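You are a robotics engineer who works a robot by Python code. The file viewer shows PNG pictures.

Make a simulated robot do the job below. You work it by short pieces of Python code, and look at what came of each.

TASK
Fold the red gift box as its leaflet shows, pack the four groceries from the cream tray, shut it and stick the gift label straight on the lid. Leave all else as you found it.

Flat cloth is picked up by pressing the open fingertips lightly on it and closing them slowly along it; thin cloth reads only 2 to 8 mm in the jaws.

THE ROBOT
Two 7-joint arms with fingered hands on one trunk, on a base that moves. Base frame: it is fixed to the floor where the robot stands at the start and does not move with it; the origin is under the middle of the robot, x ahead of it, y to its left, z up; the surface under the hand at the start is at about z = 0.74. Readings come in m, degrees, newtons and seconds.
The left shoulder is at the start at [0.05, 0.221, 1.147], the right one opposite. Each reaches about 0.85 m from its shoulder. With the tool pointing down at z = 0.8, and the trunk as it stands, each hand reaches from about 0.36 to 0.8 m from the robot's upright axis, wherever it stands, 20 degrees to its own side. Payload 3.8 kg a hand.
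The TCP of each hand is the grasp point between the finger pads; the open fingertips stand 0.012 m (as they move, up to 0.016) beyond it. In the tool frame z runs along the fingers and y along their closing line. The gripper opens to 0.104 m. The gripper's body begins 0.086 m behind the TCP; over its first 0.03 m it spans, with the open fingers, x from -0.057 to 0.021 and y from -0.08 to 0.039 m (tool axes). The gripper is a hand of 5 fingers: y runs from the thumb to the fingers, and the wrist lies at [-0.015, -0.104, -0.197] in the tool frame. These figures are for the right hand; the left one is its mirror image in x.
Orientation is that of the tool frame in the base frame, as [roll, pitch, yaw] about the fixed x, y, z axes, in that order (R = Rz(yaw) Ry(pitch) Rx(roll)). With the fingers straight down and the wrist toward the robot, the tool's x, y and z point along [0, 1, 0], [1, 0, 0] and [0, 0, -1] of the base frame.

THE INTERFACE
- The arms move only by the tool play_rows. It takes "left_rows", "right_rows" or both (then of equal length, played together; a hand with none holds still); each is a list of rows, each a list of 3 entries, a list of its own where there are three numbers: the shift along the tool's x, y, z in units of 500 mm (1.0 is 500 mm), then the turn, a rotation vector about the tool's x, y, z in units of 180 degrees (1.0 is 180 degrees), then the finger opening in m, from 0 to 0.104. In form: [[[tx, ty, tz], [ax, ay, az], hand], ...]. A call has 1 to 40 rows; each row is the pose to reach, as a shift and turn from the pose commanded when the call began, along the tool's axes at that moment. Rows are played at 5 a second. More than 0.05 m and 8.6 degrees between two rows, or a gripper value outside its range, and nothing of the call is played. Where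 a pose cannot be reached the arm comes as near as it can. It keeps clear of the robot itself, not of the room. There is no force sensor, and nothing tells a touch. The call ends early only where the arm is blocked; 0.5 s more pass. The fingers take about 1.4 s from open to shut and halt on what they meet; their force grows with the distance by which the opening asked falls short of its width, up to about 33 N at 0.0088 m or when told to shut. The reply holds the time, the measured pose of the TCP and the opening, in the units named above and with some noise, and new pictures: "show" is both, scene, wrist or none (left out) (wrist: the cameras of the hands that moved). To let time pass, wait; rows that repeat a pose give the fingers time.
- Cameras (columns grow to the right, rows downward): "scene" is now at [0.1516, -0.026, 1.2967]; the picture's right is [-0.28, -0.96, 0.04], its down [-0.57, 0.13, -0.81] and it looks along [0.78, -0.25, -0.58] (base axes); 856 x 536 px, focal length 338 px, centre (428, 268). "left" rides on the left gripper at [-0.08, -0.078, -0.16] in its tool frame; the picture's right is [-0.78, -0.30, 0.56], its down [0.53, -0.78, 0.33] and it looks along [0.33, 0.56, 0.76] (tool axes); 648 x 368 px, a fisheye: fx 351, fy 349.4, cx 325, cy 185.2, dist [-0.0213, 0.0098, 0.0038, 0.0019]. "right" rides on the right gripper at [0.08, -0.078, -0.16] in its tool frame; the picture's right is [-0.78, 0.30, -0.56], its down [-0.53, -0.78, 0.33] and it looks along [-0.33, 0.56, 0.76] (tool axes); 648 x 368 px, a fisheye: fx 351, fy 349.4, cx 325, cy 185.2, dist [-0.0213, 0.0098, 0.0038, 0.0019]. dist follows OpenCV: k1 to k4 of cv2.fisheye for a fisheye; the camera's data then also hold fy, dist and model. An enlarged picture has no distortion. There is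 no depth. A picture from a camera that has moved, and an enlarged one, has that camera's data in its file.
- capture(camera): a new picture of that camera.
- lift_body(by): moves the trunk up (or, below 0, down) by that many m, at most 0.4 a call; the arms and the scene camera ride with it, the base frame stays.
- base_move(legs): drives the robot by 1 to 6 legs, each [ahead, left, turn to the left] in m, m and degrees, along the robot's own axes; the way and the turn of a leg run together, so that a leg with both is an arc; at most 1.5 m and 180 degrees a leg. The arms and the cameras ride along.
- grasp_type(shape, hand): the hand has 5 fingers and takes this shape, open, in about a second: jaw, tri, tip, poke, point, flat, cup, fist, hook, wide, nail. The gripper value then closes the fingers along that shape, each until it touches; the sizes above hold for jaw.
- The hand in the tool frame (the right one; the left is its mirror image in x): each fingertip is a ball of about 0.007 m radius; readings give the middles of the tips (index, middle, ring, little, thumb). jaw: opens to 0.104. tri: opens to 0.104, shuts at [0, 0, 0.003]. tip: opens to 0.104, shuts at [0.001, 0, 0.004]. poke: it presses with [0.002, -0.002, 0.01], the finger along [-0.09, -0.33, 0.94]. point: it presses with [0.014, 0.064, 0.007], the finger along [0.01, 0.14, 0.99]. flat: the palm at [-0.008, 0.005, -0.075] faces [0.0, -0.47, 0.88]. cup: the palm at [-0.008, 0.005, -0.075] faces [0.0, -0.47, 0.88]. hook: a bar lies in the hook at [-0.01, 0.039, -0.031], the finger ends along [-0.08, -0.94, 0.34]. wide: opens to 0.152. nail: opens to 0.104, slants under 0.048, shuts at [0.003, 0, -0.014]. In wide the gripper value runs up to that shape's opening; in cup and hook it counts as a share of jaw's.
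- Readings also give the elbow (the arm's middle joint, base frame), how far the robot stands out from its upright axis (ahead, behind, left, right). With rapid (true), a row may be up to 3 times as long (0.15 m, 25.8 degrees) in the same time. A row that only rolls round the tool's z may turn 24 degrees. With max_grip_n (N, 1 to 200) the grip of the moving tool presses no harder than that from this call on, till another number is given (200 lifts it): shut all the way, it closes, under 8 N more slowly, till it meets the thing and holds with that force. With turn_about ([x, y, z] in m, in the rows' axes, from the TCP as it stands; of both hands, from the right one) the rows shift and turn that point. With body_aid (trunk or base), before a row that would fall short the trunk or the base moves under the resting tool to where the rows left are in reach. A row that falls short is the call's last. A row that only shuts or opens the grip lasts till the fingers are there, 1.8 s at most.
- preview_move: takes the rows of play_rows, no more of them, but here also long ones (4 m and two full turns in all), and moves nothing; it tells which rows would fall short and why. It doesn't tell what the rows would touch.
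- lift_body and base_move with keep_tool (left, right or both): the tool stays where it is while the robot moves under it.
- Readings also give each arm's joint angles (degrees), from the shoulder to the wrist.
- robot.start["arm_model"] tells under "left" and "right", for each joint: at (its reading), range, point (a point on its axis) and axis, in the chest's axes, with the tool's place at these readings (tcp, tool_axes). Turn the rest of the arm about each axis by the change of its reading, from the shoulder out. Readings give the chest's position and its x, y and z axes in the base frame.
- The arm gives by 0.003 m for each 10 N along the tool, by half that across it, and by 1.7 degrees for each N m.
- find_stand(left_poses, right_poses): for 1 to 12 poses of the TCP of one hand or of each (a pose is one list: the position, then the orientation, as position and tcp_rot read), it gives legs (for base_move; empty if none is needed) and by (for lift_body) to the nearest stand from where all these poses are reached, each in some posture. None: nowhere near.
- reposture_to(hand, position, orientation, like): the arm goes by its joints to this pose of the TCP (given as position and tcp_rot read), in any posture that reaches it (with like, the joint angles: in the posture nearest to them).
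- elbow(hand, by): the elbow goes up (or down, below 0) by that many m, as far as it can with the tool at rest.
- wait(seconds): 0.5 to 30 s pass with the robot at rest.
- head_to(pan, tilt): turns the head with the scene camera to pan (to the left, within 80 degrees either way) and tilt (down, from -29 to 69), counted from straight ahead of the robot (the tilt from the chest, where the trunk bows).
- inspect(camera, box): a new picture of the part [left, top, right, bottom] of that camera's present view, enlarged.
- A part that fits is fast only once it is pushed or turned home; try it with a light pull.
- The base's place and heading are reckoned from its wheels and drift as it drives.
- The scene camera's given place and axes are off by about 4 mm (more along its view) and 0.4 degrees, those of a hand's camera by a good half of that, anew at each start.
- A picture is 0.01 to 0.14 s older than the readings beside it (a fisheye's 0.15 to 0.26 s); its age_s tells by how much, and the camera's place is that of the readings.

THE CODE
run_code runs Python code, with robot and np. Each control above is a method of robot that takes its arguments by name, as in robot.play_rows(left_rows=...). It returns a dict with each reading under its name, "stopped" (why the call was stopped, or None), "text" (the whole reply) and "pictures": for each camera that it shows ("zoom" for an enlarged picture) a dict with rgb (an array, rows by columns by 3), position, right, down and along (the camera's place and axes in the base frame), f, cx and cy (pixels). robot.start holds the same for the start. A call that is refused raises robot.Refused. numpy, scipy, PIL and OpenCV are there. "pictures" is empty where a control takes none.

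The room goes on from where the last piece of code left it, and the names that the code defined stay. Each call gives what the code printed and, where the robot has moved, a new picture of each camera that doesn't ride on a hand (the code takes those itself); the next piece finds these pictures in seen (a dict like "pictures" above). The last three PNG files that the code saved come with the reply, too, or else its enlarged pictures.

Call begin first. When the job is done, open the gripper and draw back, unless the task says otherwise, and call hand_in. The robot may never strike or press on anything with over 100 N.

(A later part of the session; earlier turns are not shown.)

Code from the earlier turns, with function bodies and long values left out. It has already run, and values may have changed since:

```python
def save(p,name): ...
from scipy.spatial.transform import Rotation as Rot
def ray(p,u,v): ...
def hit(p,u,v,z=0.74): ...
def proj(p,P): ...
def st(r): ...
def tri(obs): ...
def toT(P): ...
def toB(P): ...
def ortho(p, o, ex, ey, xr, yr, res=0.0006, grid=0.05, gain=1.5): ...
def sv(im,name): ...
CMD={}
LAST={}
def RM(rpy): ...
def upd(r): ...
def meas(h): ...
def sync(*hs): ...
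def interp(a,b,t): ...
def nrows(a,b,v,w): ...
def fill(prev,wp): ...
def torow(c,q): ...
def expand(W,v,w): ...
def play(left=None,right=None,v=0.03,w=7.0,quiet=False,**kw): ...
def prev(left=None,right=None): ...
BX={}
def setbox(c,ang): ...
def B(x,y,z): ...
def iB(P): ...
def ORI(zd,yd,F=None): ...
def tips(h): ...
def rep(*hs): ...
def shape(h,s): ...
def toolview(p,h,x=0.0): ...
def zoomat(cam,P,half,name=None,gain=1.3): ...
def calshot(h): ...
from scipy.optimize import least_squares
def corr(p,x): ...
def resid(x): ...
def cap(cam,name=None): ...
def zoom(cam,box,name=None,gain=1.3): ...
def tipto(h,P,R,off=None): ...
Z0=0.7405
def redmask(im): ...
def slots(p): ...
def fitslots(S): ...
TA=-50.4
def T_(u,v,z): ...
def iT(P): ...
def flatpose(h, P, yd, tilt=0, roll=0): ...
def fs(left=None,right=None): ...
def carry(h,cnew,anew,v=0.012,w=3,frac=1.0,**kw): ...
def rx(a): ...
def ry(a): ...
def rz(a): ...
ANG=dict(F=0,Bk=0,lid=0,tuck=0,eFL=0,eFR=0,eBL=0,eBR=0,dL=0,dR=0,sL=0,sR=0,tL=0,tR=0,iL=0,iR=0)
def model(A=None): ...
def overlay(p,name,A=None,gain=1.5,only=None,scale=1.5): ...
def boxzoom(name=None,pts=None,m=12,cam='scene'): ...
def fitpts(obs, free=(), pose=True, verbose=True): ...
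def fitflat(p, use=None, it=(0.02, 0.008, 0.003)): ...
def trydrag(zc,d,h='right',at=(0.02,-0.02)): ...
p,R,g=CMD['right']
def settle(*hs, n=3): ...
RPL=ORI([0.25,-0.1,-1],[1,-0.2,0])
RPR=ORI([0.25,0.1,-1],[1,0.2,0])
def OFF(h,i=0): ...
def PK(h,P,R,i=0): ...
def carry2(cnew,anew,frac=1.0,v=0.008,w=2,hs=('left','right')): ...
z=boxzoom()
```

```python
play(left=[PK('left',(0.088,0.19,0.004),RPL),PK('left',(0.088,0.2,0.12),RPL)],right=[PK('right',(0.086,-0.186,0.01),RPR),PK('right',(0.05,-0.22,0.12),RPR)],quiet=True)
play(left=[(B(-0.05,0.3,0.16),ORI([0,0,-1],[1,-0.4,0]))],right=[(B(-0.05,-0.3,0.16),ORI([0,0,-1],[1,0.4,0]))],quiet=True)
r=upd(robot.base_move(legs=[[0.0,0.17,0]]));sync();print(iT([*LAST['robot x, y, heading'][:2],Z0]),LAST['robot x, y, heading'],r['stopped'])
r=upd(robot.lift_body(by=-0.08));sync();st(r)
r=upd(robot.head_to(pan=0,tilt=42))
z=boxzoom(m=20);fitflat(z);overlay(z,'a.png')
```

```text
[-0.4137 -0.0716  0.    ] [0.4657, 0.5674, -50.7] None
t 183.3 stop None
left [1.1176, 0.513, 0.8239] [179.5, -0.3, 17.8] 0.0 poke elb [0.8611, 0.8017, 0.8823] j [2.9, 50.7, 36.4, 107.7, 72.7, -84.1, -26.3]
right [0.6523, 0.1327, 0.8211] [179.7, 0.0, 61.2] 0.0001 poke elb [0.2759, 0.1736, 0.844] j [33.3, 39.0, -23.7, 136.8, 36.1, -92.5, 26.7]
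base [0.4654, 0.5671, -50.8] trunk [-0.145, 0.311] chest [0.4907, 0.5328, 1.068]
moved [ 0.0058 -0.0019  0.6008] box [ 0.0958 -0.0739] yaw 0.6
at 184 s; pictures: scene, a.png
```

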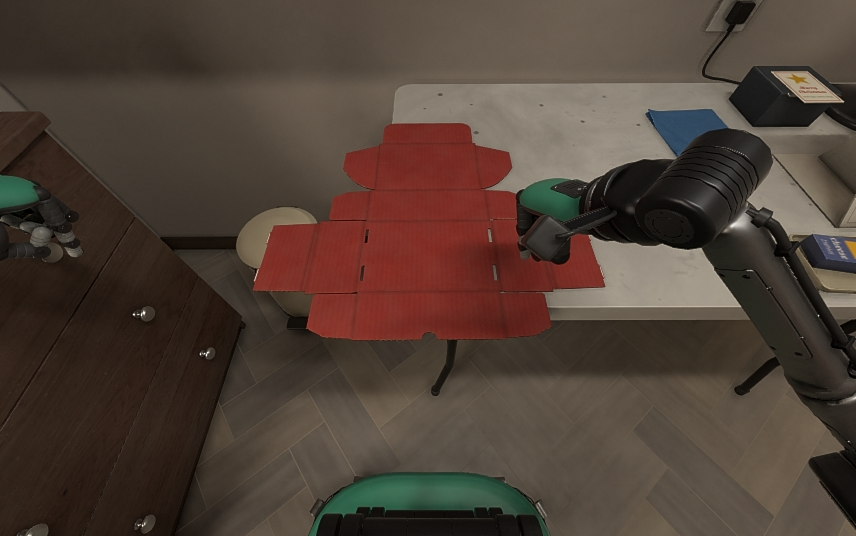

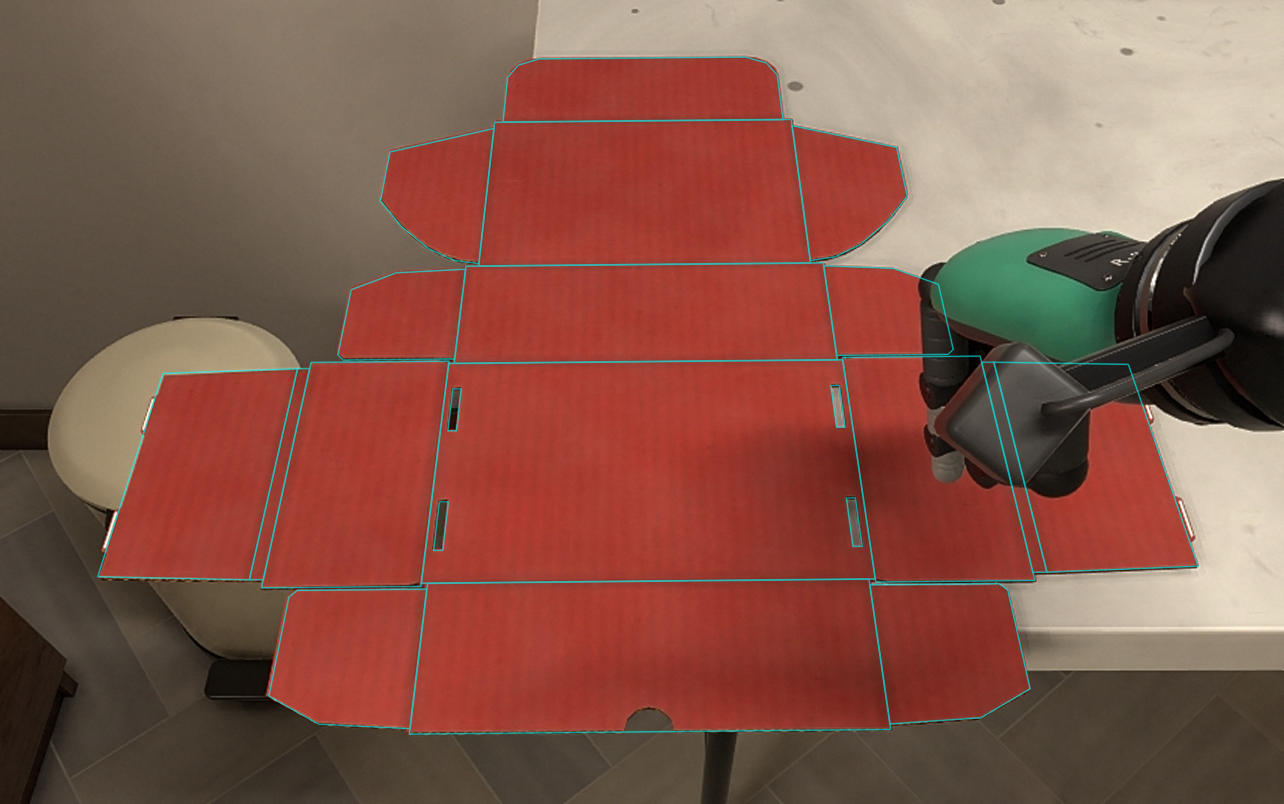

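```python
play(left=[(B(-0.2,0.25,0.12),None)],right=[(B(-0.02,-0.1,0.1),None)],quiet=True)
shape('right','jaw');shape('left','flat')
RH=ORI([0,0,-1],[0,1,0])
play(right=[(B(0.02,-0.03,0.04),RH,0.085)],left=[flatpose('left',(-0.18,0.03,0.05),(1,-0.6))])
settle('left','right')
play(right=[(B(0.02,-0.03,0.009),RH)],left=[flatpose('left',(-0.17,0.02,-0.012),(1,-0.6))],v=0.012)
def tp(h): print(h,np.round([iB(t) for t in tips(h)],4).tolist())
tp('left');tp('right')
z=boxzoom(m=20);overlay(z,'a.png')
```

```text
left box [-0.1422  0.3304  0.104 ] err [0.1338 0.2537 0.0737] rot 8.1 g 0.0 j [-10.9, 37.1, 44.1, 143.8, 68.2, -91.9, -8.0] elb [-0.4983  0.4162  0.1088]
right box [-0.0264 -0.1027  0.087 ] err [-0.0464 -0.0727  0.047 ] rot 62.2 g 0.0954 j [41.7, 33.8, -28.3, 128.4, 38.8, -91.9, 20.4] elb [-0.296  -0.3713  0.1039]
left box [-0.1422  0.3306  0.1031] err [0.1237 0.2639 0.1348] rot 8.1 g 0.0 j [-10.9, 37.1, 43.9, 143.9, 68.1, -91.8, -7.9] elb [-0.4983  0.4162  0.1088]
right box [-0.0253 -0.1017  0.0835] err [-0.0453 -0.0717  0.0745] rot 62.2 g 0.0881 j [41.5, 33.7, -28.5, 127.8, 38.4, -91.2, 20.1] elb [-0.2946 -0.3695  0.1036]
left [[-0.0598, 0.2833, 0.125], [-0.0405, 0.2992, 0.123], [-0.04, 0.322, 0.1274], [-0.0547, 0.3528, 0.1366], [-0.1065, 0.2723, 0.15]]
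right [[0.0154, -0.0743, 0.0782], [0.0239, -0.0882, 0.0795], [0.0335, -0.1025, 0.0834], [0.0385, -0.117, 0.0992], [-0.0657, -0.1226, 0.079]]
at 191 s; pictures: scene, a.png
```

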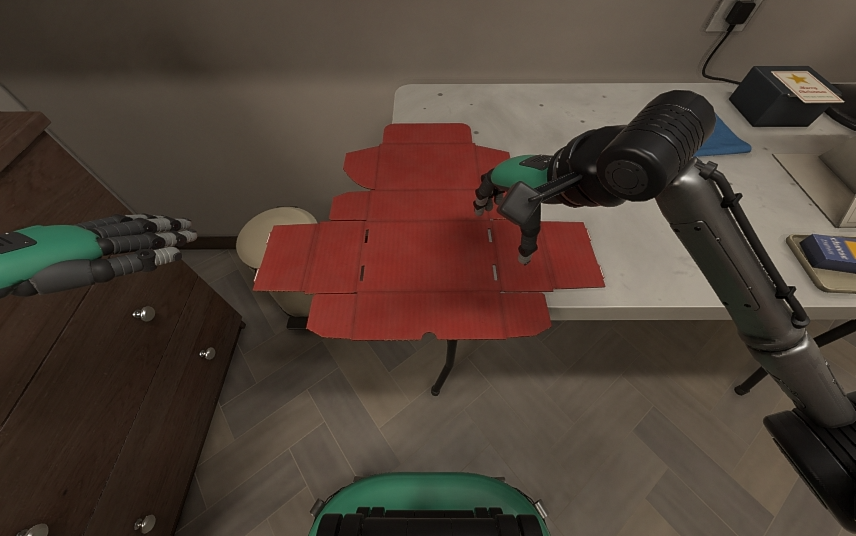

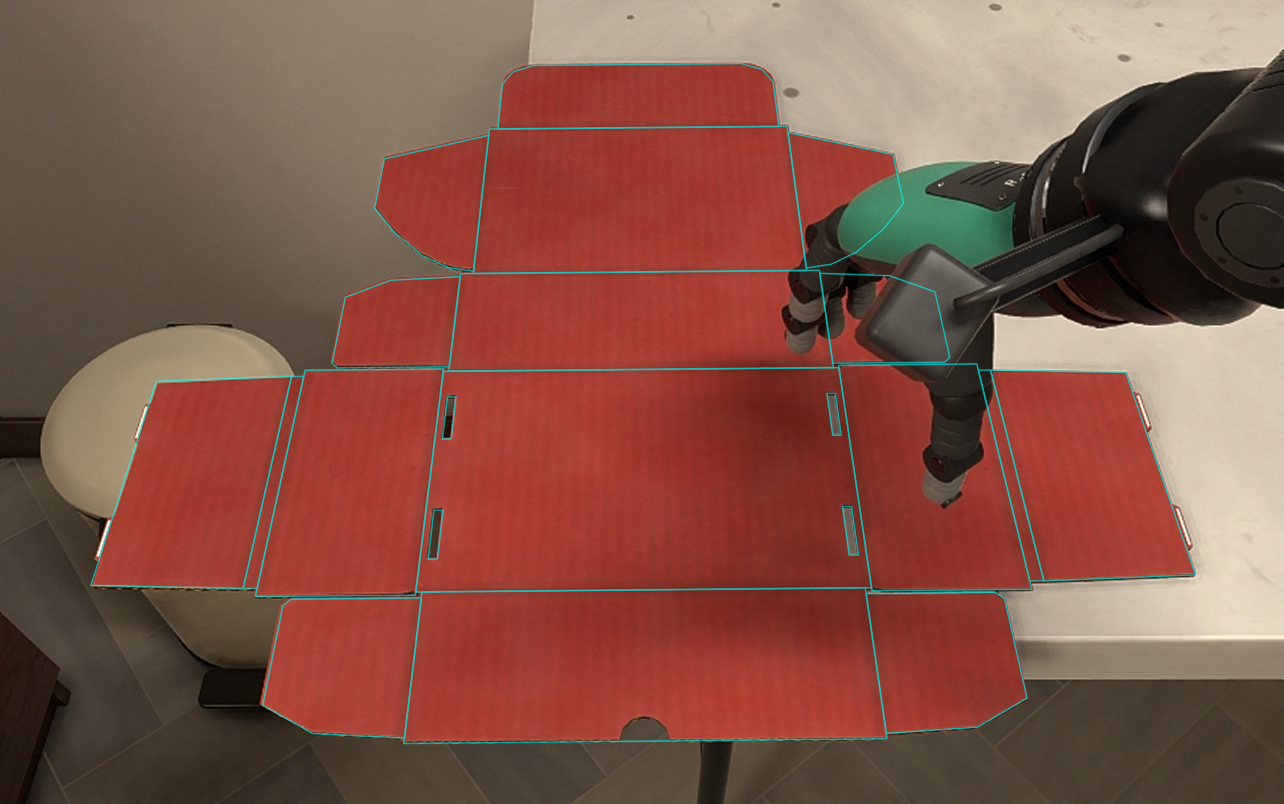

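```python
class Short(Exception): pass
def play(left=None,right=None,v=0.03,w=7.0,quiet=False,check=True,tol=0.012,**kw):
    W={h:x for h,x in(('left',left),('right',right)) if x}
    out=expand(W,v,w);hs=list(W);N=len(out[hs[0]])
    for i in range(0,N,40):
        rows={h+'_rows':[torow(CMD[h],q) for q in out[h][i:i+40]] for h in hs}
        if check:
            t=robot.preview_move(**rows)['text']
            if not t.startswith('every row'): raise Short('preview (chunk %d of %d rows): '%(i//40,N)+t.split('\nleft fingertips')[0].split('\nright fingertips')[0])
        r=upd(robot.play_rows(**rows,**kw))
        for h in hs: CMD[h]=out[h][min(i+40,N)-1]
        head=r['text'].split('clock:')[0].strip()
        bad=any(np.linalg.norm(meas(h)[0]-CMD[h][0])>tol or Rot.from_matrix(CMD[h][1].T@meas(h)[1]).magnitude()>0.09 for h in hs)
        if head: print('NOTE:',head[:400])
        if r['stopped'] or bad:
            rep(*hs);sync(*hs);raise Short('stopped: %s'%r['stopped'])
    if not quiet: rep(*hs)
    return r
def prev(left=None,right=None):
    W={h:x for h,x in(('left',left),('right',right)) if x};rows={}
    for h in W:
        cur=CMD[h];L=[]
        for wp in W[h]: cur=fill(cur,wp);L.append(torow(CMD[h],cur))
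        rows[h+'_rows']=L
    return robot.preview_move(**rows)['text'].split('\nleft fingertips')[0].split('\nright fingertips')[0]
r=upd(robot.lift_body(by=0.1));sync();rep()
for yd in [(1,-0.6),(1,-1),(1,-0.2)]:
    print(prev(left=[flatpose('left',(-0.18,0.03,0.05),yd),flatpose('left',(-0.17,0.02,-0.012),yd),flatpose('left',(-0.12,0.02,-0.012),yd),flatpose('left',(-0.12,0.02,0.05),yd),flatpose('left',(-0.03,0.02,0.05),yd)]))
print(prev(right=[(B(0.02,-0.03,0.04),RH,0.085),(B(0.02,-0.03,0.009),RH)]))
```

```text
left box [-0.1408  0.3315  0.2013] err [0. 0. 0.] rot 0.0 g 0.0 j [-12.9, 41.7, 34.7, 137.2, 64.4, -88.2, -6.6] elb [-0.5049  0.433   0.2263]
right box [-0.0235 -0.1024  0.1819] err [0. 0. 0.] rot 0.0 g 0.0844 j [37.8, 32.8, -31.1, 119.2, 39.4, -86.8, 17.1] elb [-0.3205 -0.367   0.2224]
left hand would fall short: row 1, 2, 3, 4, 5 (row 1: joint 4 at its end (1 is at the shoulder); short by 0.282 m and 7.0 degrees; another posture of the arm reaches the last pose; with body_aid the robot looks for a place from which the rows are in reach)
left hand would fall short: row 1, 2 (row 1: joint 4 at its end (1 is at the shoulder); short by 0.247 m and 18.0 degrees; another posture of the arm reaches the last pose; with body_aid the robot looks for a place from which the rows are in reach)
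left hand would fall short: row 1, 2, 3, 4, 5 (row 1: joint 4 at its end (1 is at the shoulder); short by 0.321 m and 11.0 degrees; another posture of the arm reaches the last pose; with body_aid the robot looks for a place from which the rows are in reach)
every row is in reach
at 193 s; pictures: scene
```

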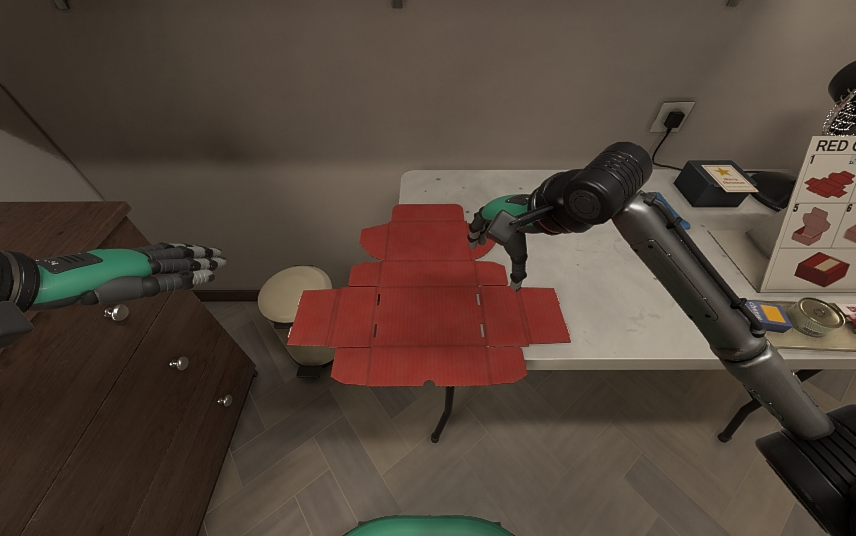

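```python
r=upd(robot.lift_body(by=0.08));sync();rep()
for yd in [(1,-0.6),(1,-1)]:
  for tl in (0,10):
    print(yd,tl,prev(left=[flatpose('left',(-0.12,0.25,0.08),yd,tl),flatpose('left',(-0.19,0.15,0.03),yd,tl),flatpose('left',(-0.17,0.02,-0.012),yd,tl),flatpose('left',(-0.12,0.02,-0.012),yd,tl),flatpose('left',(-0.12,0.02,0.05),yd,tl),flatpose('left',(-0.03,0.02,0.05),yd,tl)]))
print(prev(right=[(B(0.02,-0.03,0.04),RH,0.085),(B(0.02,-0.03,0.009),RH)]))
```

```text
left box [-0.1416  0.3318  0.2821] err [0. 0. 0.] rot 0.0 g 0.0 j [-13.6, 44.6, 30.1, 133.5, 63.5, -86.0, -5.4] elb [-0.5114  0.4411  0.3137]
right box [-0.0254 -0.1021  0.2612] err [0. 0. 0.] rot 0.0 g 0.0844 j [35.9, 31.4, -32.2, 114.4, 39.1, -85.1, 15.7] elb [-0.3293 -0.3579  0.3113]
(1, -0.6) 0 every row is in reach
(1, -0.6) 10 every row is in reach
(1, -1) 0 every row is in reach
(1, -1) 10 every row is in reach
every row is in reach
at 194 s; pictures: scene
```

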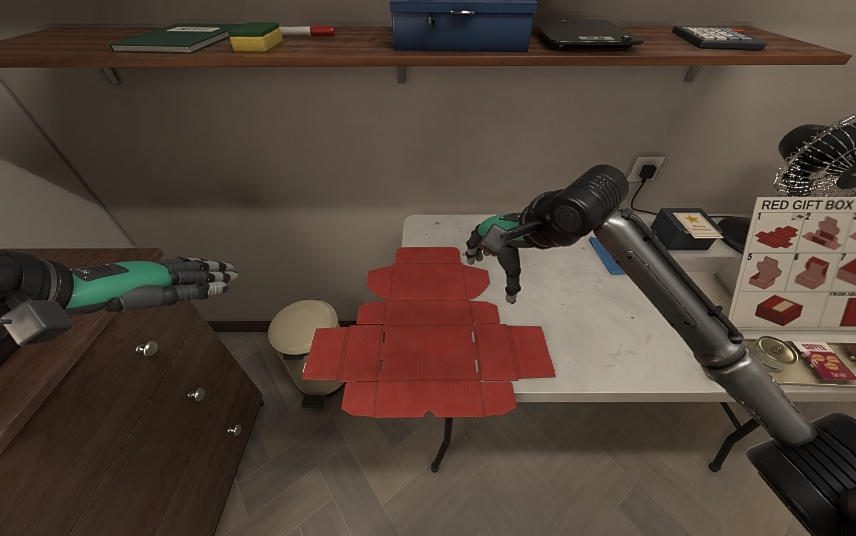

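```python
r=upd(robot.head_to(pan=0,tilt=52))
yd=(1,-0.6)
play(right=[(B(0.02,-0.03,0.04),RH,0.085)])
play(left=[flatpose('left',(-0.12,0.25,0.08),yd),flatpose('left',(-0.19,0.15,0.04),yd),flatpose('left',(-0.18,0.02,0.02),yd)])
settle('left','right')
play(right=[(B(0.02,-0.03,0.009),RH)],left=[flatpose('left',(-0.17,0.02,-0.012),yd)],v=0.012)
tp('left');tp('right')
z=boxzoom(m=20);overlay(z,'a.png')
```

```text
right box [ 0.0225 -0.0275  0.0429] err [0.0025 0.0025 0.0029] rot 0.5 g 0.0844 j [48.7, 7.9, -44.6, 44.1, 72.7, -68.0, -78.9] elb [-0.263  -0.24    0.3222]
left box [-0.2739  0.0658  0.0005] err [ 0.0021 -0.0009  0.0002] rot 0.3 g 0.0 j [-36.1, 12.8, -22.9, 122.4, -1.5, -44.9, -5.5] elb [-0.6408  0.2806  0.2707]
left box [-0.2645  0.0655 -0.032 ] err [ 0.0015 -0.0012 -0.0003] rot 0.3 g 0.0 j [-32.6, 12.4, -22.9, 114.9, -0.1, -40.7, -5.6] elb [-0.6272  0.2784  0.2613]
right box [ 0.0191 -0.0287  0.0128] err [-0.0009  0.0013  0.0038] rot 0.9 g 0.0841 j [49.3, 4.2, -43.6, 34.4, 73.5, -64.8, -85.7] elb [-0.2602 -0.2213  0.3295]
left [[-0.1901, 0.0069, -0.0099], [-0.1682, 0.02, -0.0118], [-0.1645, 0.0425, -0.0074], [-0.1715, 0.0738, 0.0047], [-0.2374, 0.0026, 0.0149]]
right [[0.0131, 0.0211, 0.0094], [0.0294, 0.0208, 0.011], [0.047, 0.023, 0.0134], [0.0614, 0.0198, 0.0289], [0.0202, -0.0788, 0.0091]]
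at 205 s; pictures: scene, a.png
```

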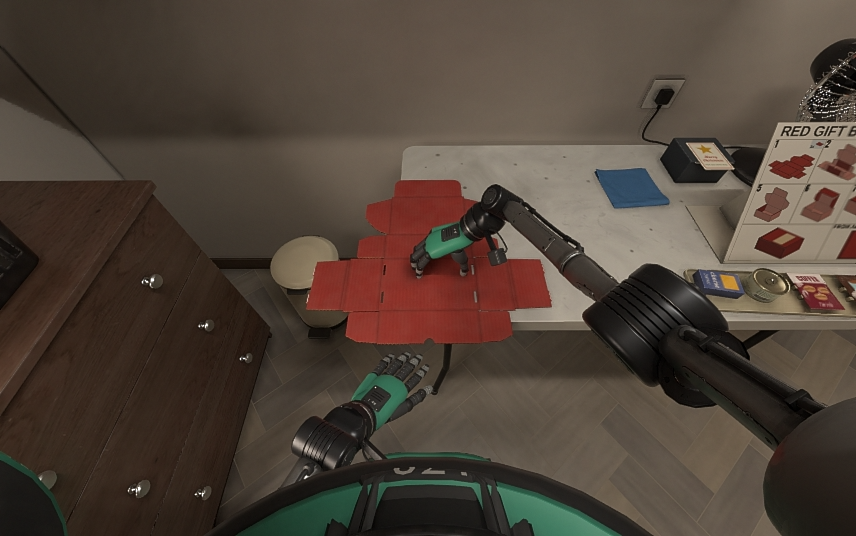

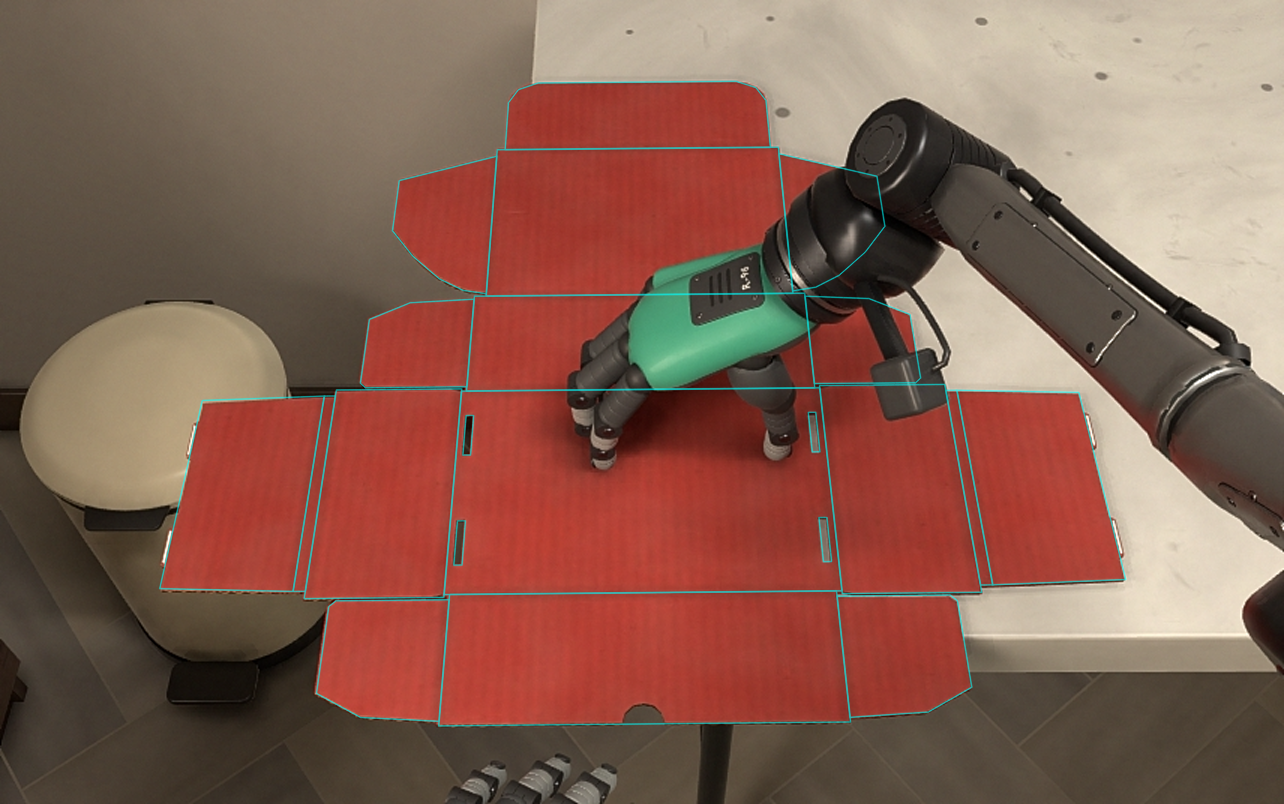

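```python
def arcF(th,r=0.056,off=0.008):
    t=np.radians(th)
    return np.array([-0.0693-r*np.cos(t)-off*np.sin(t),0,0.001+r*np.sin(t)-off*np.cos(t)])
def FP(th,r=0.056): return flatpose('left',arcF(th,r)+[-0.004,0.022,-0.002],yd)
play(left=[flatpose('left',(-0.13,0.022,-0.014),yd)]+[FP(t) for t in range(0,91,10)],v=0.01)
tp('left')
ANG['F']=90
z=boxzoom(m=20);overlay(z,'a.png')
play(left=[FP(70),flatpose('left',(-0.17,0.022,0.04),yd)],v=0.01)
z=boxzoom(m=20);overlay(z,'b.png')
```

```text
left box [-0.1774  0.0704  0.0364] err [-0.0001  0.0017  0.0011] rot 0.4 g 0.0 j [-18.1, 11.8, -21.5, 118.7, 6.6, -58.2, -6.3] elb [-0.5572  0.2757  0.2333]
left [[-0.103, 0.0131, 0.059], [-0.0818, 0.0256, 0.0542], [-0.0797, 0.0513, 0.0549], [-0.0845, 0.0798, 0.0729], [-0.1497, 0.0078, 0.0832]]
left box [-0.266   0.0694  0.0227] err [-0.0001  0.0007  0.0024] rot 0.5 g 0.0 j [-35.1, 14.6, -23.2, 126.0, -1.3, -48.7, -3.7] elb [-0.6367  0.2912  0.2705]
at 211 s; pictures: scene, a.png, b.png
```

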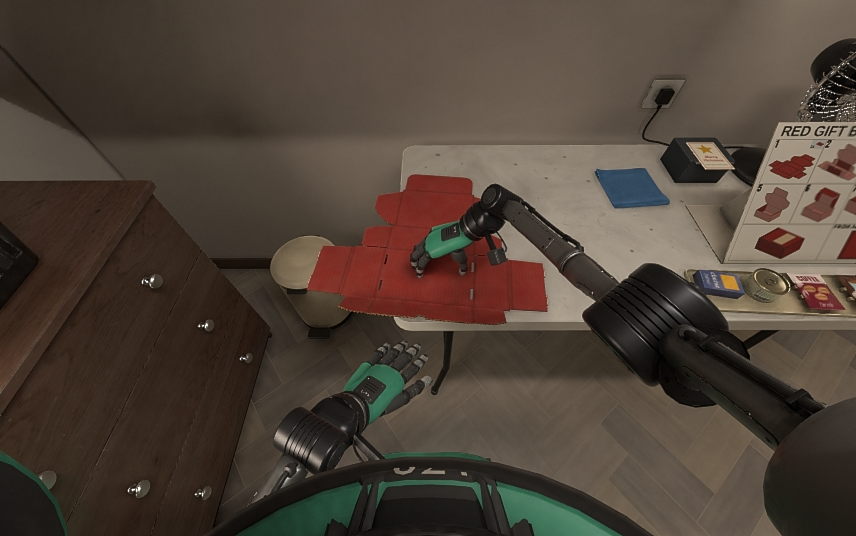

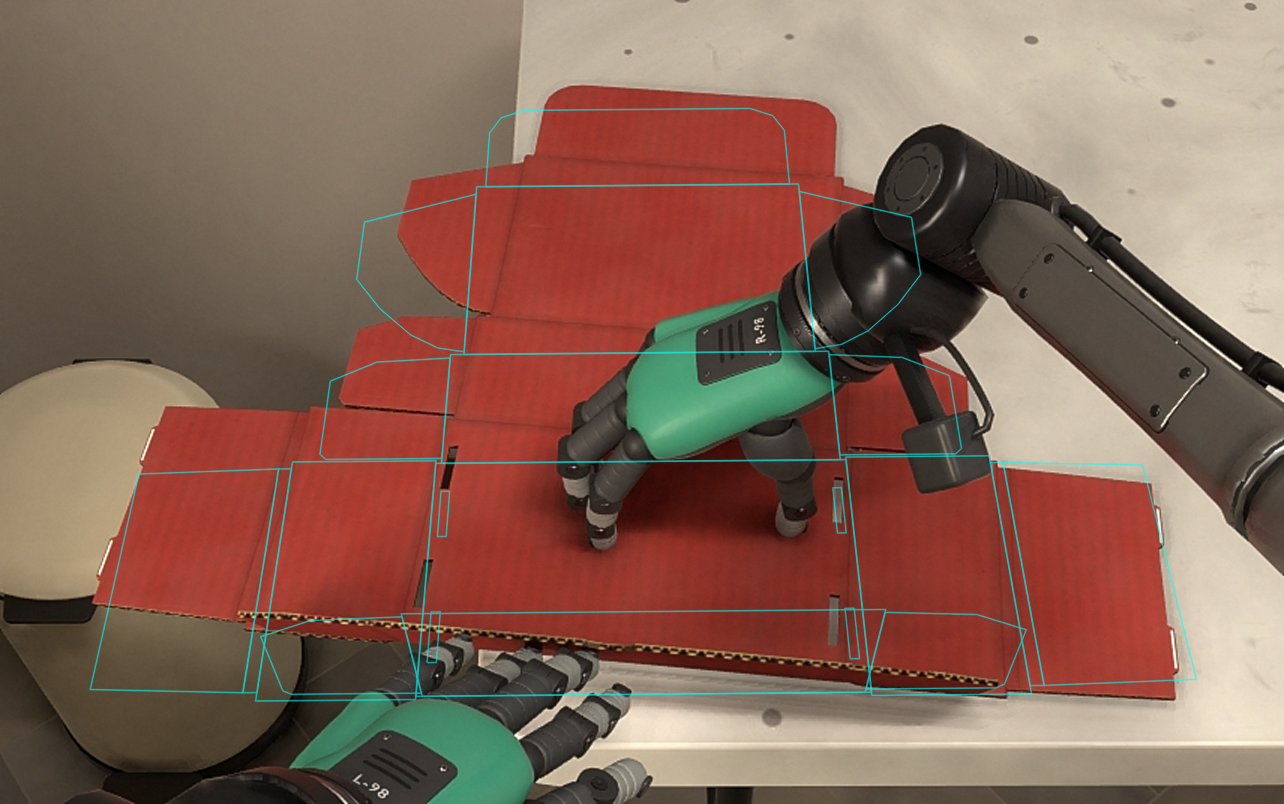

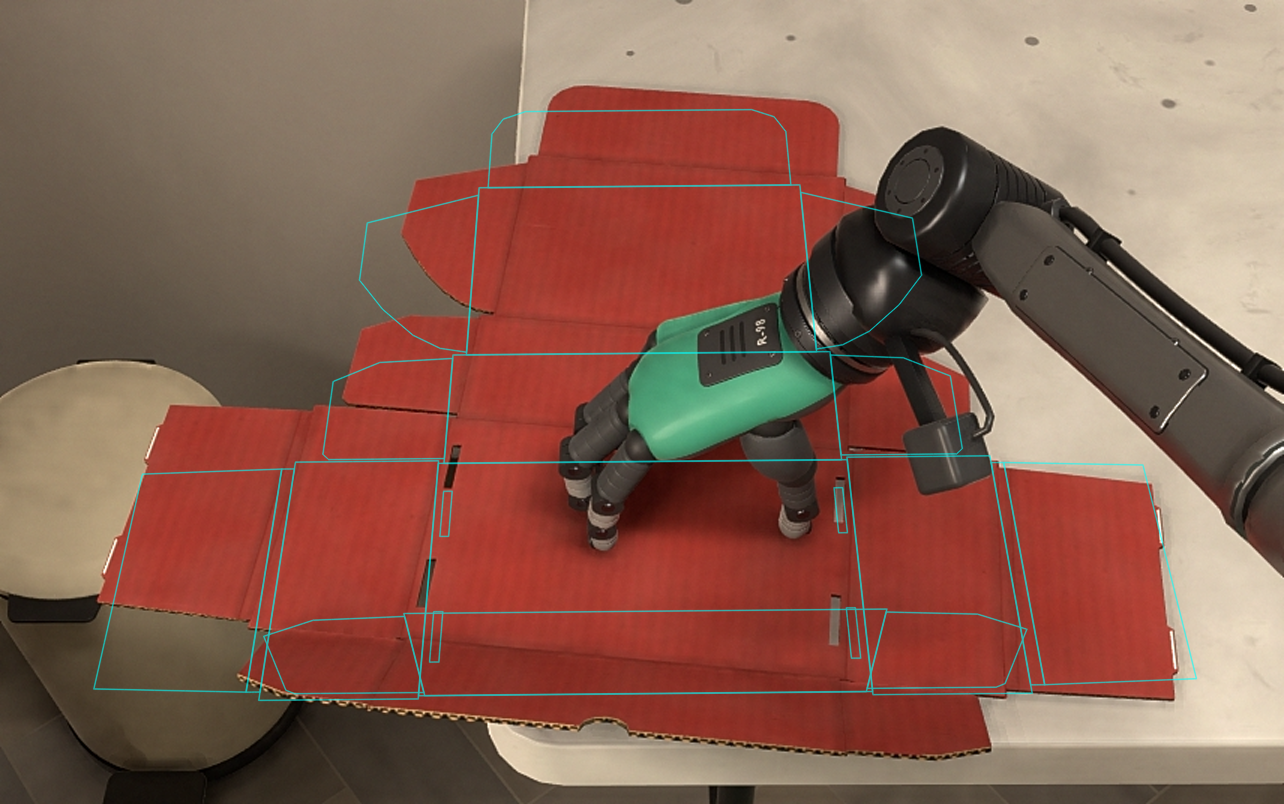

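```python
def fit(p,L,free=(),pose=True,sc=1.5): fitpts([(p,u/sc,v/sc,n_,i) for u,v,n_,i in L],free,pose)
ANG['F']=50
fit(z,[(98,604,'iL',3),(170,405,'iL',2),(1174,700,'iR',3),(1152,484,'iR',2),(528,156,'lid',2),(845,178,'lid',1),(846,752,'F',1),(237,677,'eFL',3),(990,750,'eFR',3)],free=['F','eFL','eFR'])
overlay(z,'a.png');rep();tp('right')
```

```text
box [ 0.114  -0.0702] yaw -5.9 {'F': 36.8, 'eFL': -0.4, 'eFR': -1.6} res [-1.9 -1.1 -1.1 -1.   1.   0.3 -0.3 -0.   0.1  0.4 -0.4  0.4 -2.5 22.3  1.9 16.8 -2.3 18.4]
left box [-0.2898  0.033   0.0227] err [-0.0001  0.0007  0.0024] rot 0.5 g 0.0 j [-35.1, 14.6, -23.2, 126.0, -1.3, -48.7, -3.7] elb [-0.6834  0.2111  0.2705]
right box [ 0.0063 -0.0308  0.0126] err [0.0006 0.0024 0.0036] rot 0.8 g 0.0847 j [49.4, 4.2, -43.7, 34.5, 73.3, -64.7, -85.4] elb [-0.2495 -0.2541  0.3278]
right [[-0.0057, 0.0162, 0.0088], [0.0122, 0.0176, 0.01], [0.0282, 0.0238, 0.0131], [0.0426, 0.0214, 0.0276], [0.0126, -0.0776, 0.0094]]
at 211 s; pictures: a.png
```

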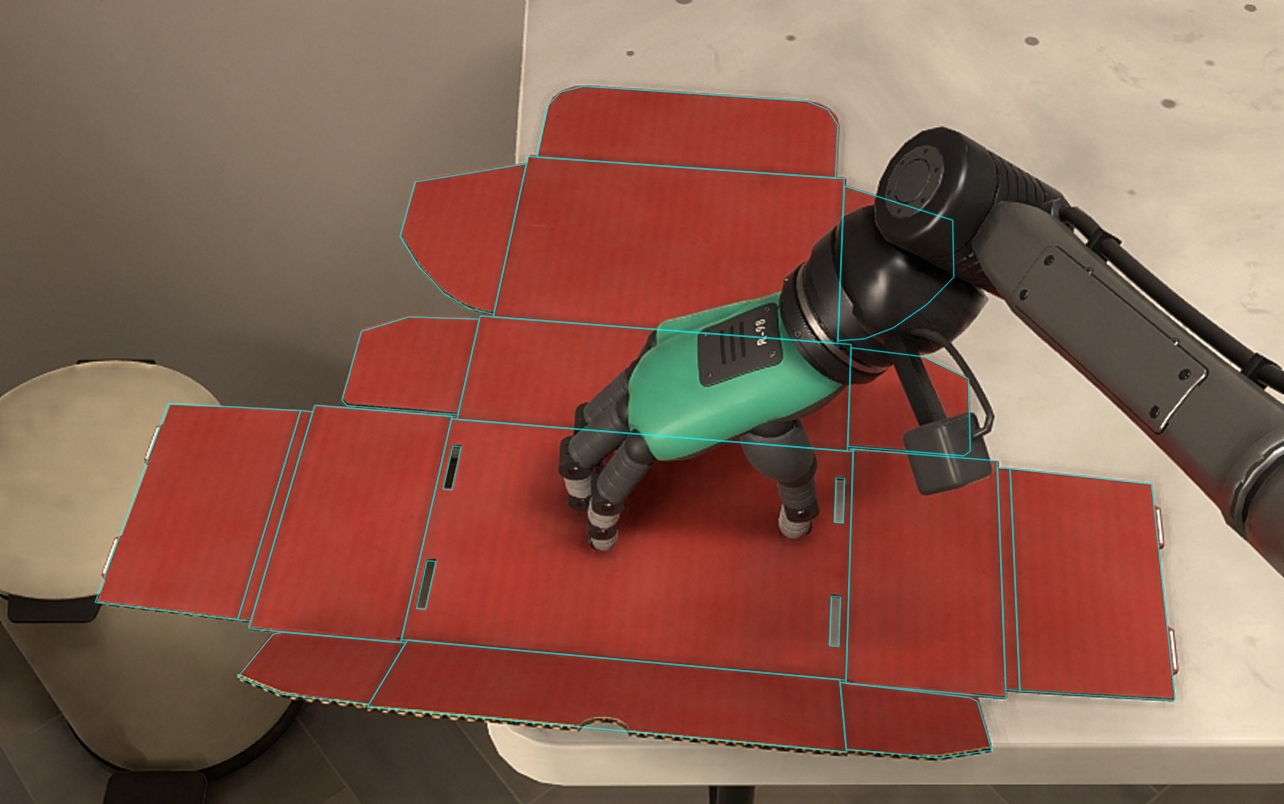

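```python
def fitpts(obs,free=(),pose=True,verbose=True):
    c0=BX['c'].copy();a0=BX['a'];R0=BX['R'].copy();A0=dict(ANG)
    def un(x):
        d=x[:3] if pose else np.zeros(3)
        return c0+R0@np.array([d[0],d[1],0])*0.01,a0+d[2],{k:A0[k]+x[3+i] for i,k in enumerate(free)}
    def f(x):
        cc,aa,A=un(x);M=model(A);Rm=rz(aa);r_=[]
        for p,u,v,n_,i in obs: r_+=list(proj(p,cc+Rm@(M[n_][i]+[0,0,Z0]))[0]-[u,v])
        return np.array(r_+list(x*0.003))
    s=least_squares(f,np.zeros(3+len(free)));cc,aa,A=un(s.x);setbox(cc,aa);ANG.update({k:float(v) for k,v in A.items()})
    if verbose: print('box',iT(B(0,0,0))[:2],'yaw %.1f'%(aa-TA),{k:round(float(v),1) for k,v in A.items()},'res',np.round(f(s.x)[:2*len(obs)],1))
def up(h,d,**kw):
    p,R,g=CMD[h];return play(**{h:[(p+[0,0,d],R)]},quiet=True,**kw)
up('right',0.025)
RH=ORI([0,0,-1],[0,1,0])
play(right=[(B(0.02,-0.005,0.03),RH)],quiet=True);settle('right')
play(right=[(B(0.02,-0.005,0.004),RH)],v=0.006);tp('right')
def FP(th,r=0.056): return flatpose('left',arcF(th,r)+[-0.004,-0.025,-0.002],yd)
play(left=[FP(20)]+[FP(t) for t in range(30,121,10)],v=0.008)
tp('left')
z=boxzoom(m=20);overlay(z,'a.png',dict(F=120));za=z
play(left=[FP(100),FP(80),flatpose('left',(-0.15,-0.02,0.05),yd)],v=0.01)
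z=boxzoom(m=20);overlay(z,'b.png',dict(F=90))
```

```text
right box [ 0.024  -0.0015  0.0128] err [0.004  0.0035 0.0088] rot 1.0 g 0.0823 j [60.9, -8.4, -46.6, 5.6, 82.8, -56.8, -93.3] elb [-0.2337 -0.1861  0.3776]
right [[0.0178, 0.0477, 0.0095], [0.0334, 0.0468, 0.0105], [0.0517, 0.0503, 0.0136], [0.0665, 0.0476, 0.0291], [0.024, -0.0533, 0.0102]]
left box [-0.1485  0.0214  0.036 ] err [-0.0003 -0.0003  0.0042] rot 1.0 g 0.0 j [-3.8, 13.7, -27.0, 108.7, 13.9, -59.0, -8.1] elb [-0.5347  0.2194  0.2203]
left [[-0.0742, -0.0361, 0.0582], [-0.0539, -0.0242, 0.056], [-0.0455, 0.0003, 0.0648], [-0.0573, 0.031, 0.0714], [-0.1218, -0.0414, 0.0833]]
left box [-0.2452  0.0257  0.0313] err [ 0.0008 -0.001   0.001 ] rot 0.4 g 0.0 j [-21.5, 19.9, -27.1, 122.7, 7.6, -54.9, -4.4] elb [-0.624   0.2396  0.2461]
at 225 s; pictures: scene, a.png, b.png
```

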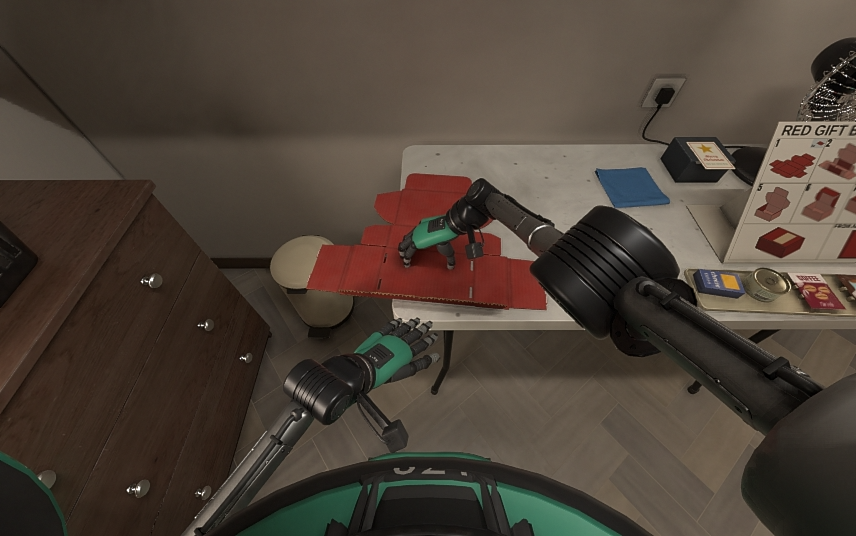

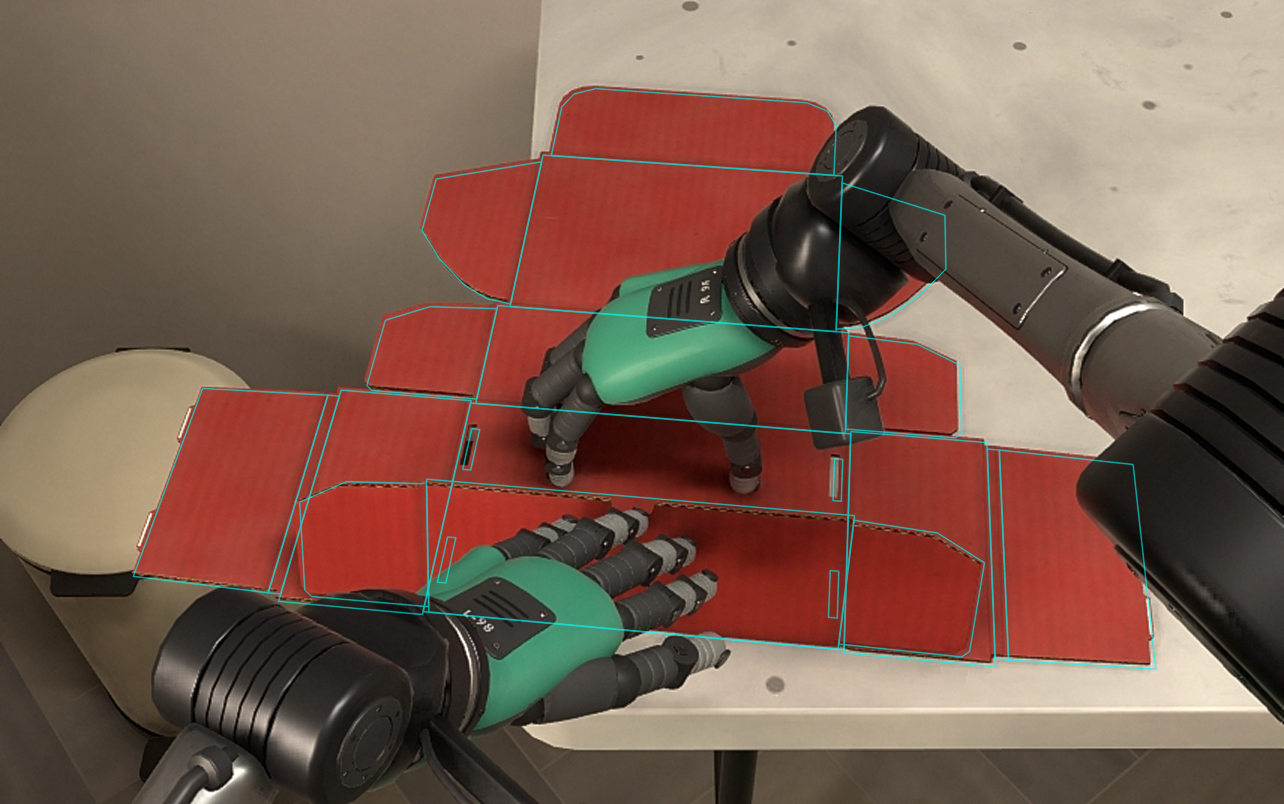

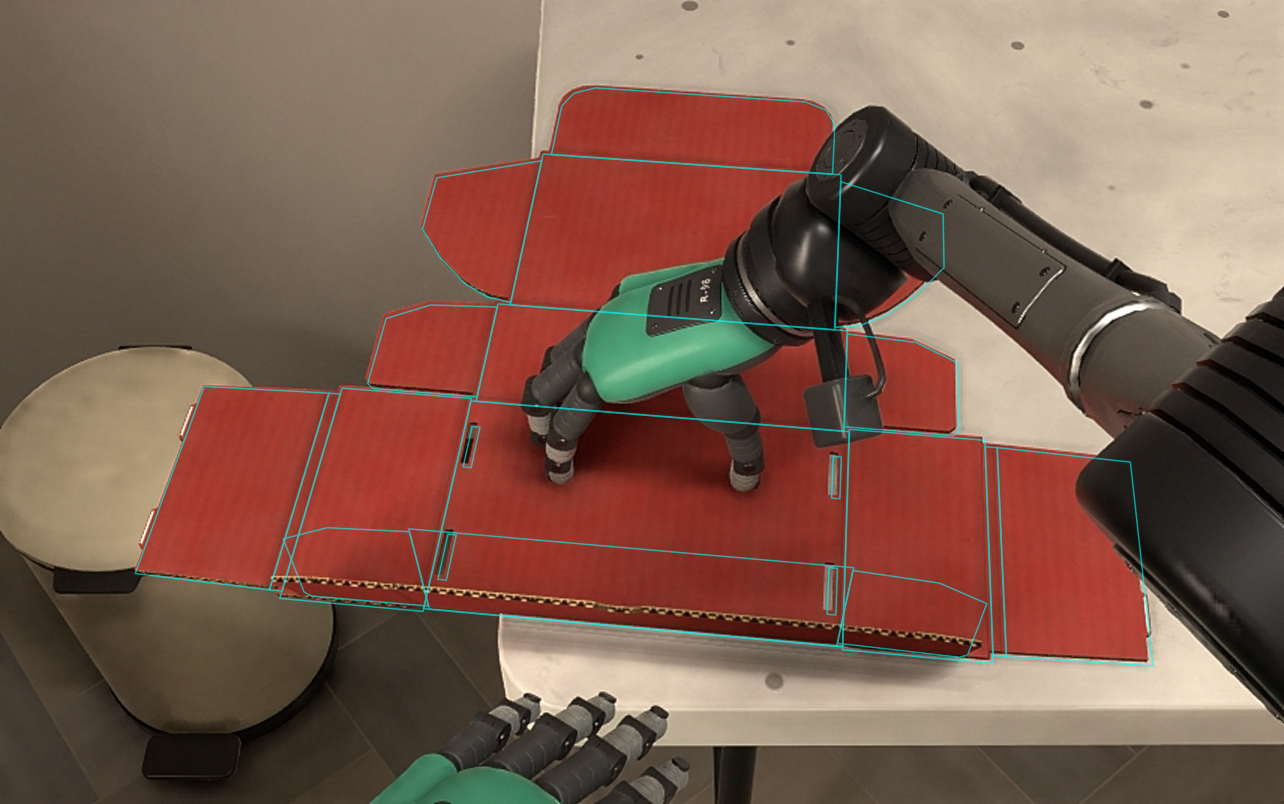

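```python
ANG.update(F=66,eFL=0,eFR=0)
fit(z,[(135,572,'iL',3),(203,385,'iL',2),(1148,661,'iR',3),(541,152,'lid',2),(840,626,'F',1),(273,579,'eFL',3),(978,645,'eFR',3)],free=['F'])
upd(robot.wait(seconds=10))
z=boxzoom(pts=model()['F'].tolist()+model()['eFL'].tolist()+model()['eFR'].tolist()+model()['base'].tolist());overlay(z,'a.png')
```

```text
box [ 0.1162 -0.068 ] yaw -6.0 {'F': 66.4} res [-2.  -1.6 -1.1 -1.2 -0.3  1.  -0.4 -0.2  3.4  0.7 -2.2 -0.   1.9 -0.8]
at 235 s; pictures: scene, a.png
```

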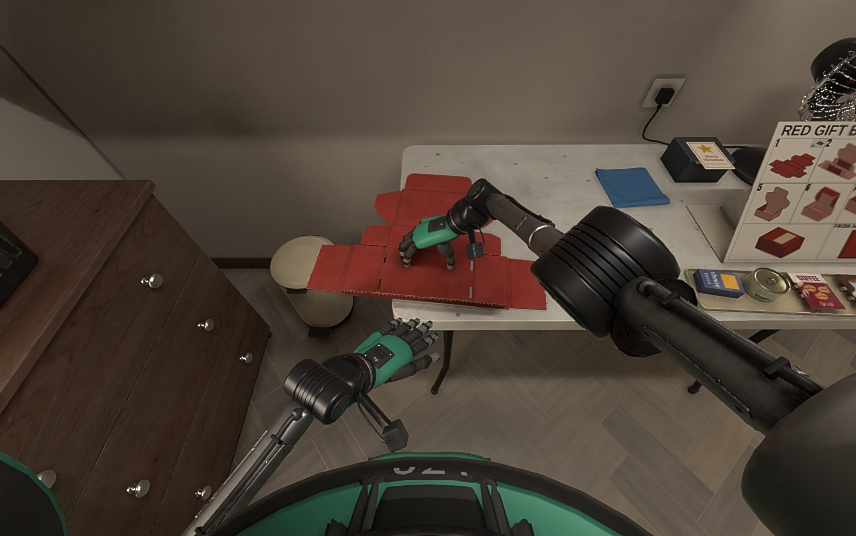

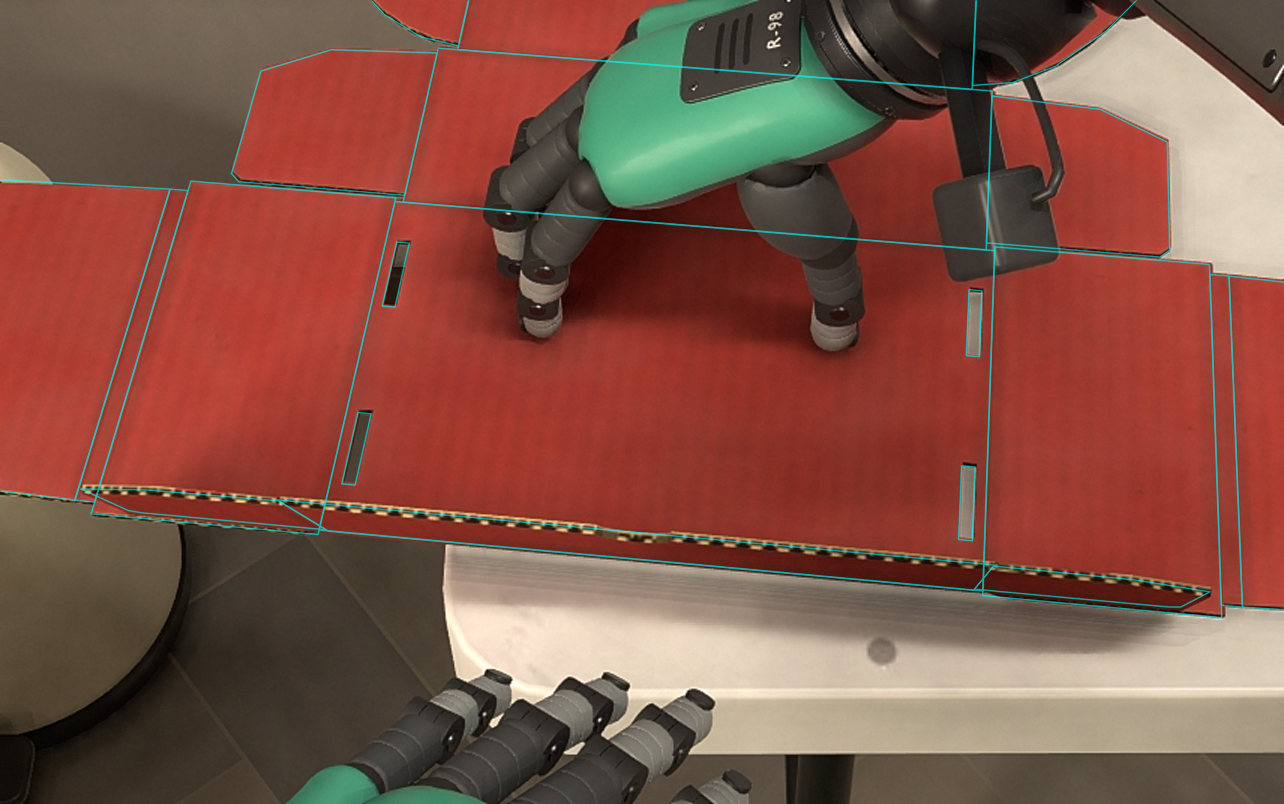

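```python
up('right',0.12);up('left',0.08)
r=upd(robot.lift_body(by=-0.07));sync();rep()
RH=ORI([0,0,-1],[0,1,0])
play(right=[(B(0.042,-0.005,0.03),RH)],quiet=True);settle('right','left')
play(right=[(B(0.042,-0.005,0.004),RH)],v=0.006);tp('right')
def FP(th,r=0.054): return flatpose('left',arcF(th,r)+[-0.004,-0.015,-0.002],yd)
play(left=[FP(50)]+[FP(t) for t in range(60,161,10)],v=0.01)
tp('left')
z=boxzoom(m=20);overlay(z,'a.png',dict(F=160));za=z
play(left=[FP(t) for t in range(150,59,-15)]+[flatpose('left',(-0.14,-0.02,0.05),yd)],v=0.015)
z=boxzoom(m=20);overlay(z,'b.png',dict(F=90))
```

```text
left box [-0.2471  0.024   0.0414] err [0. 0. 0.] rot 0.0 g 0.0 j [-16.6, 27.0, -29.9, 138.6, 7.0, -67.5, 4.5] elb [-0.599   0.2744  0.1803]
right box [ 0.0206 -0.0073  0.0566] err [0. 0. 0.] rot 0.0 g 0.0876 j [49.6, 9.5, -38.1, 64.3, 62.5, -75.4, -58.2] elb [-0.241  -0.287   0.2425]
right box [ 0.0438 -0.0007  0.0134] err [0.0018 0.0043 0.0094] rot 0.7 g 0.086 j [54.1, 3.1, -37.7, 44.7, 63.7, -69.2, -69.5] elb [-0.232  -0.2489  0.2578]
right [[0.0377, 0.0484, 0.0099], [0.0533, 0.0477, 0.0112], [0.0717, 0.0511, 0.0138], [0.0865, 0.0484, 0.0293], [0.0438, -0.0515, 0.0102]]
left box [-0.1224  0.0303  0.0123] err [-0.0012 -0.0014  0.007 ] rot 2.2 g 0.0 j [4.7, 20.0, -28.8, 115.0, 18.6, -64.2, -2.8] elb [-0.4973  0.2498  0.1561]
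left [[-0.0485, -0.0273, 0.0383], [-0.0284, -0.0185, 0.0366], [-0.0215, 0.0064, 0.043], [-0.0302, 0.0385, 0.0514], [-0.0972, -0.0322, 0.0607]]
left box [-0.2371  0.0261  0.0304] err [-0.0011 -0.0006  0.0001] rot 0.3 g 0.0 j [-14.0, 27.1, -29.9, 135.5, 9.1, -67.1, 4.5] elb [-0.587   0.2783  0.1818]
at 249 s; pictures: scene, a.png, b.png
```

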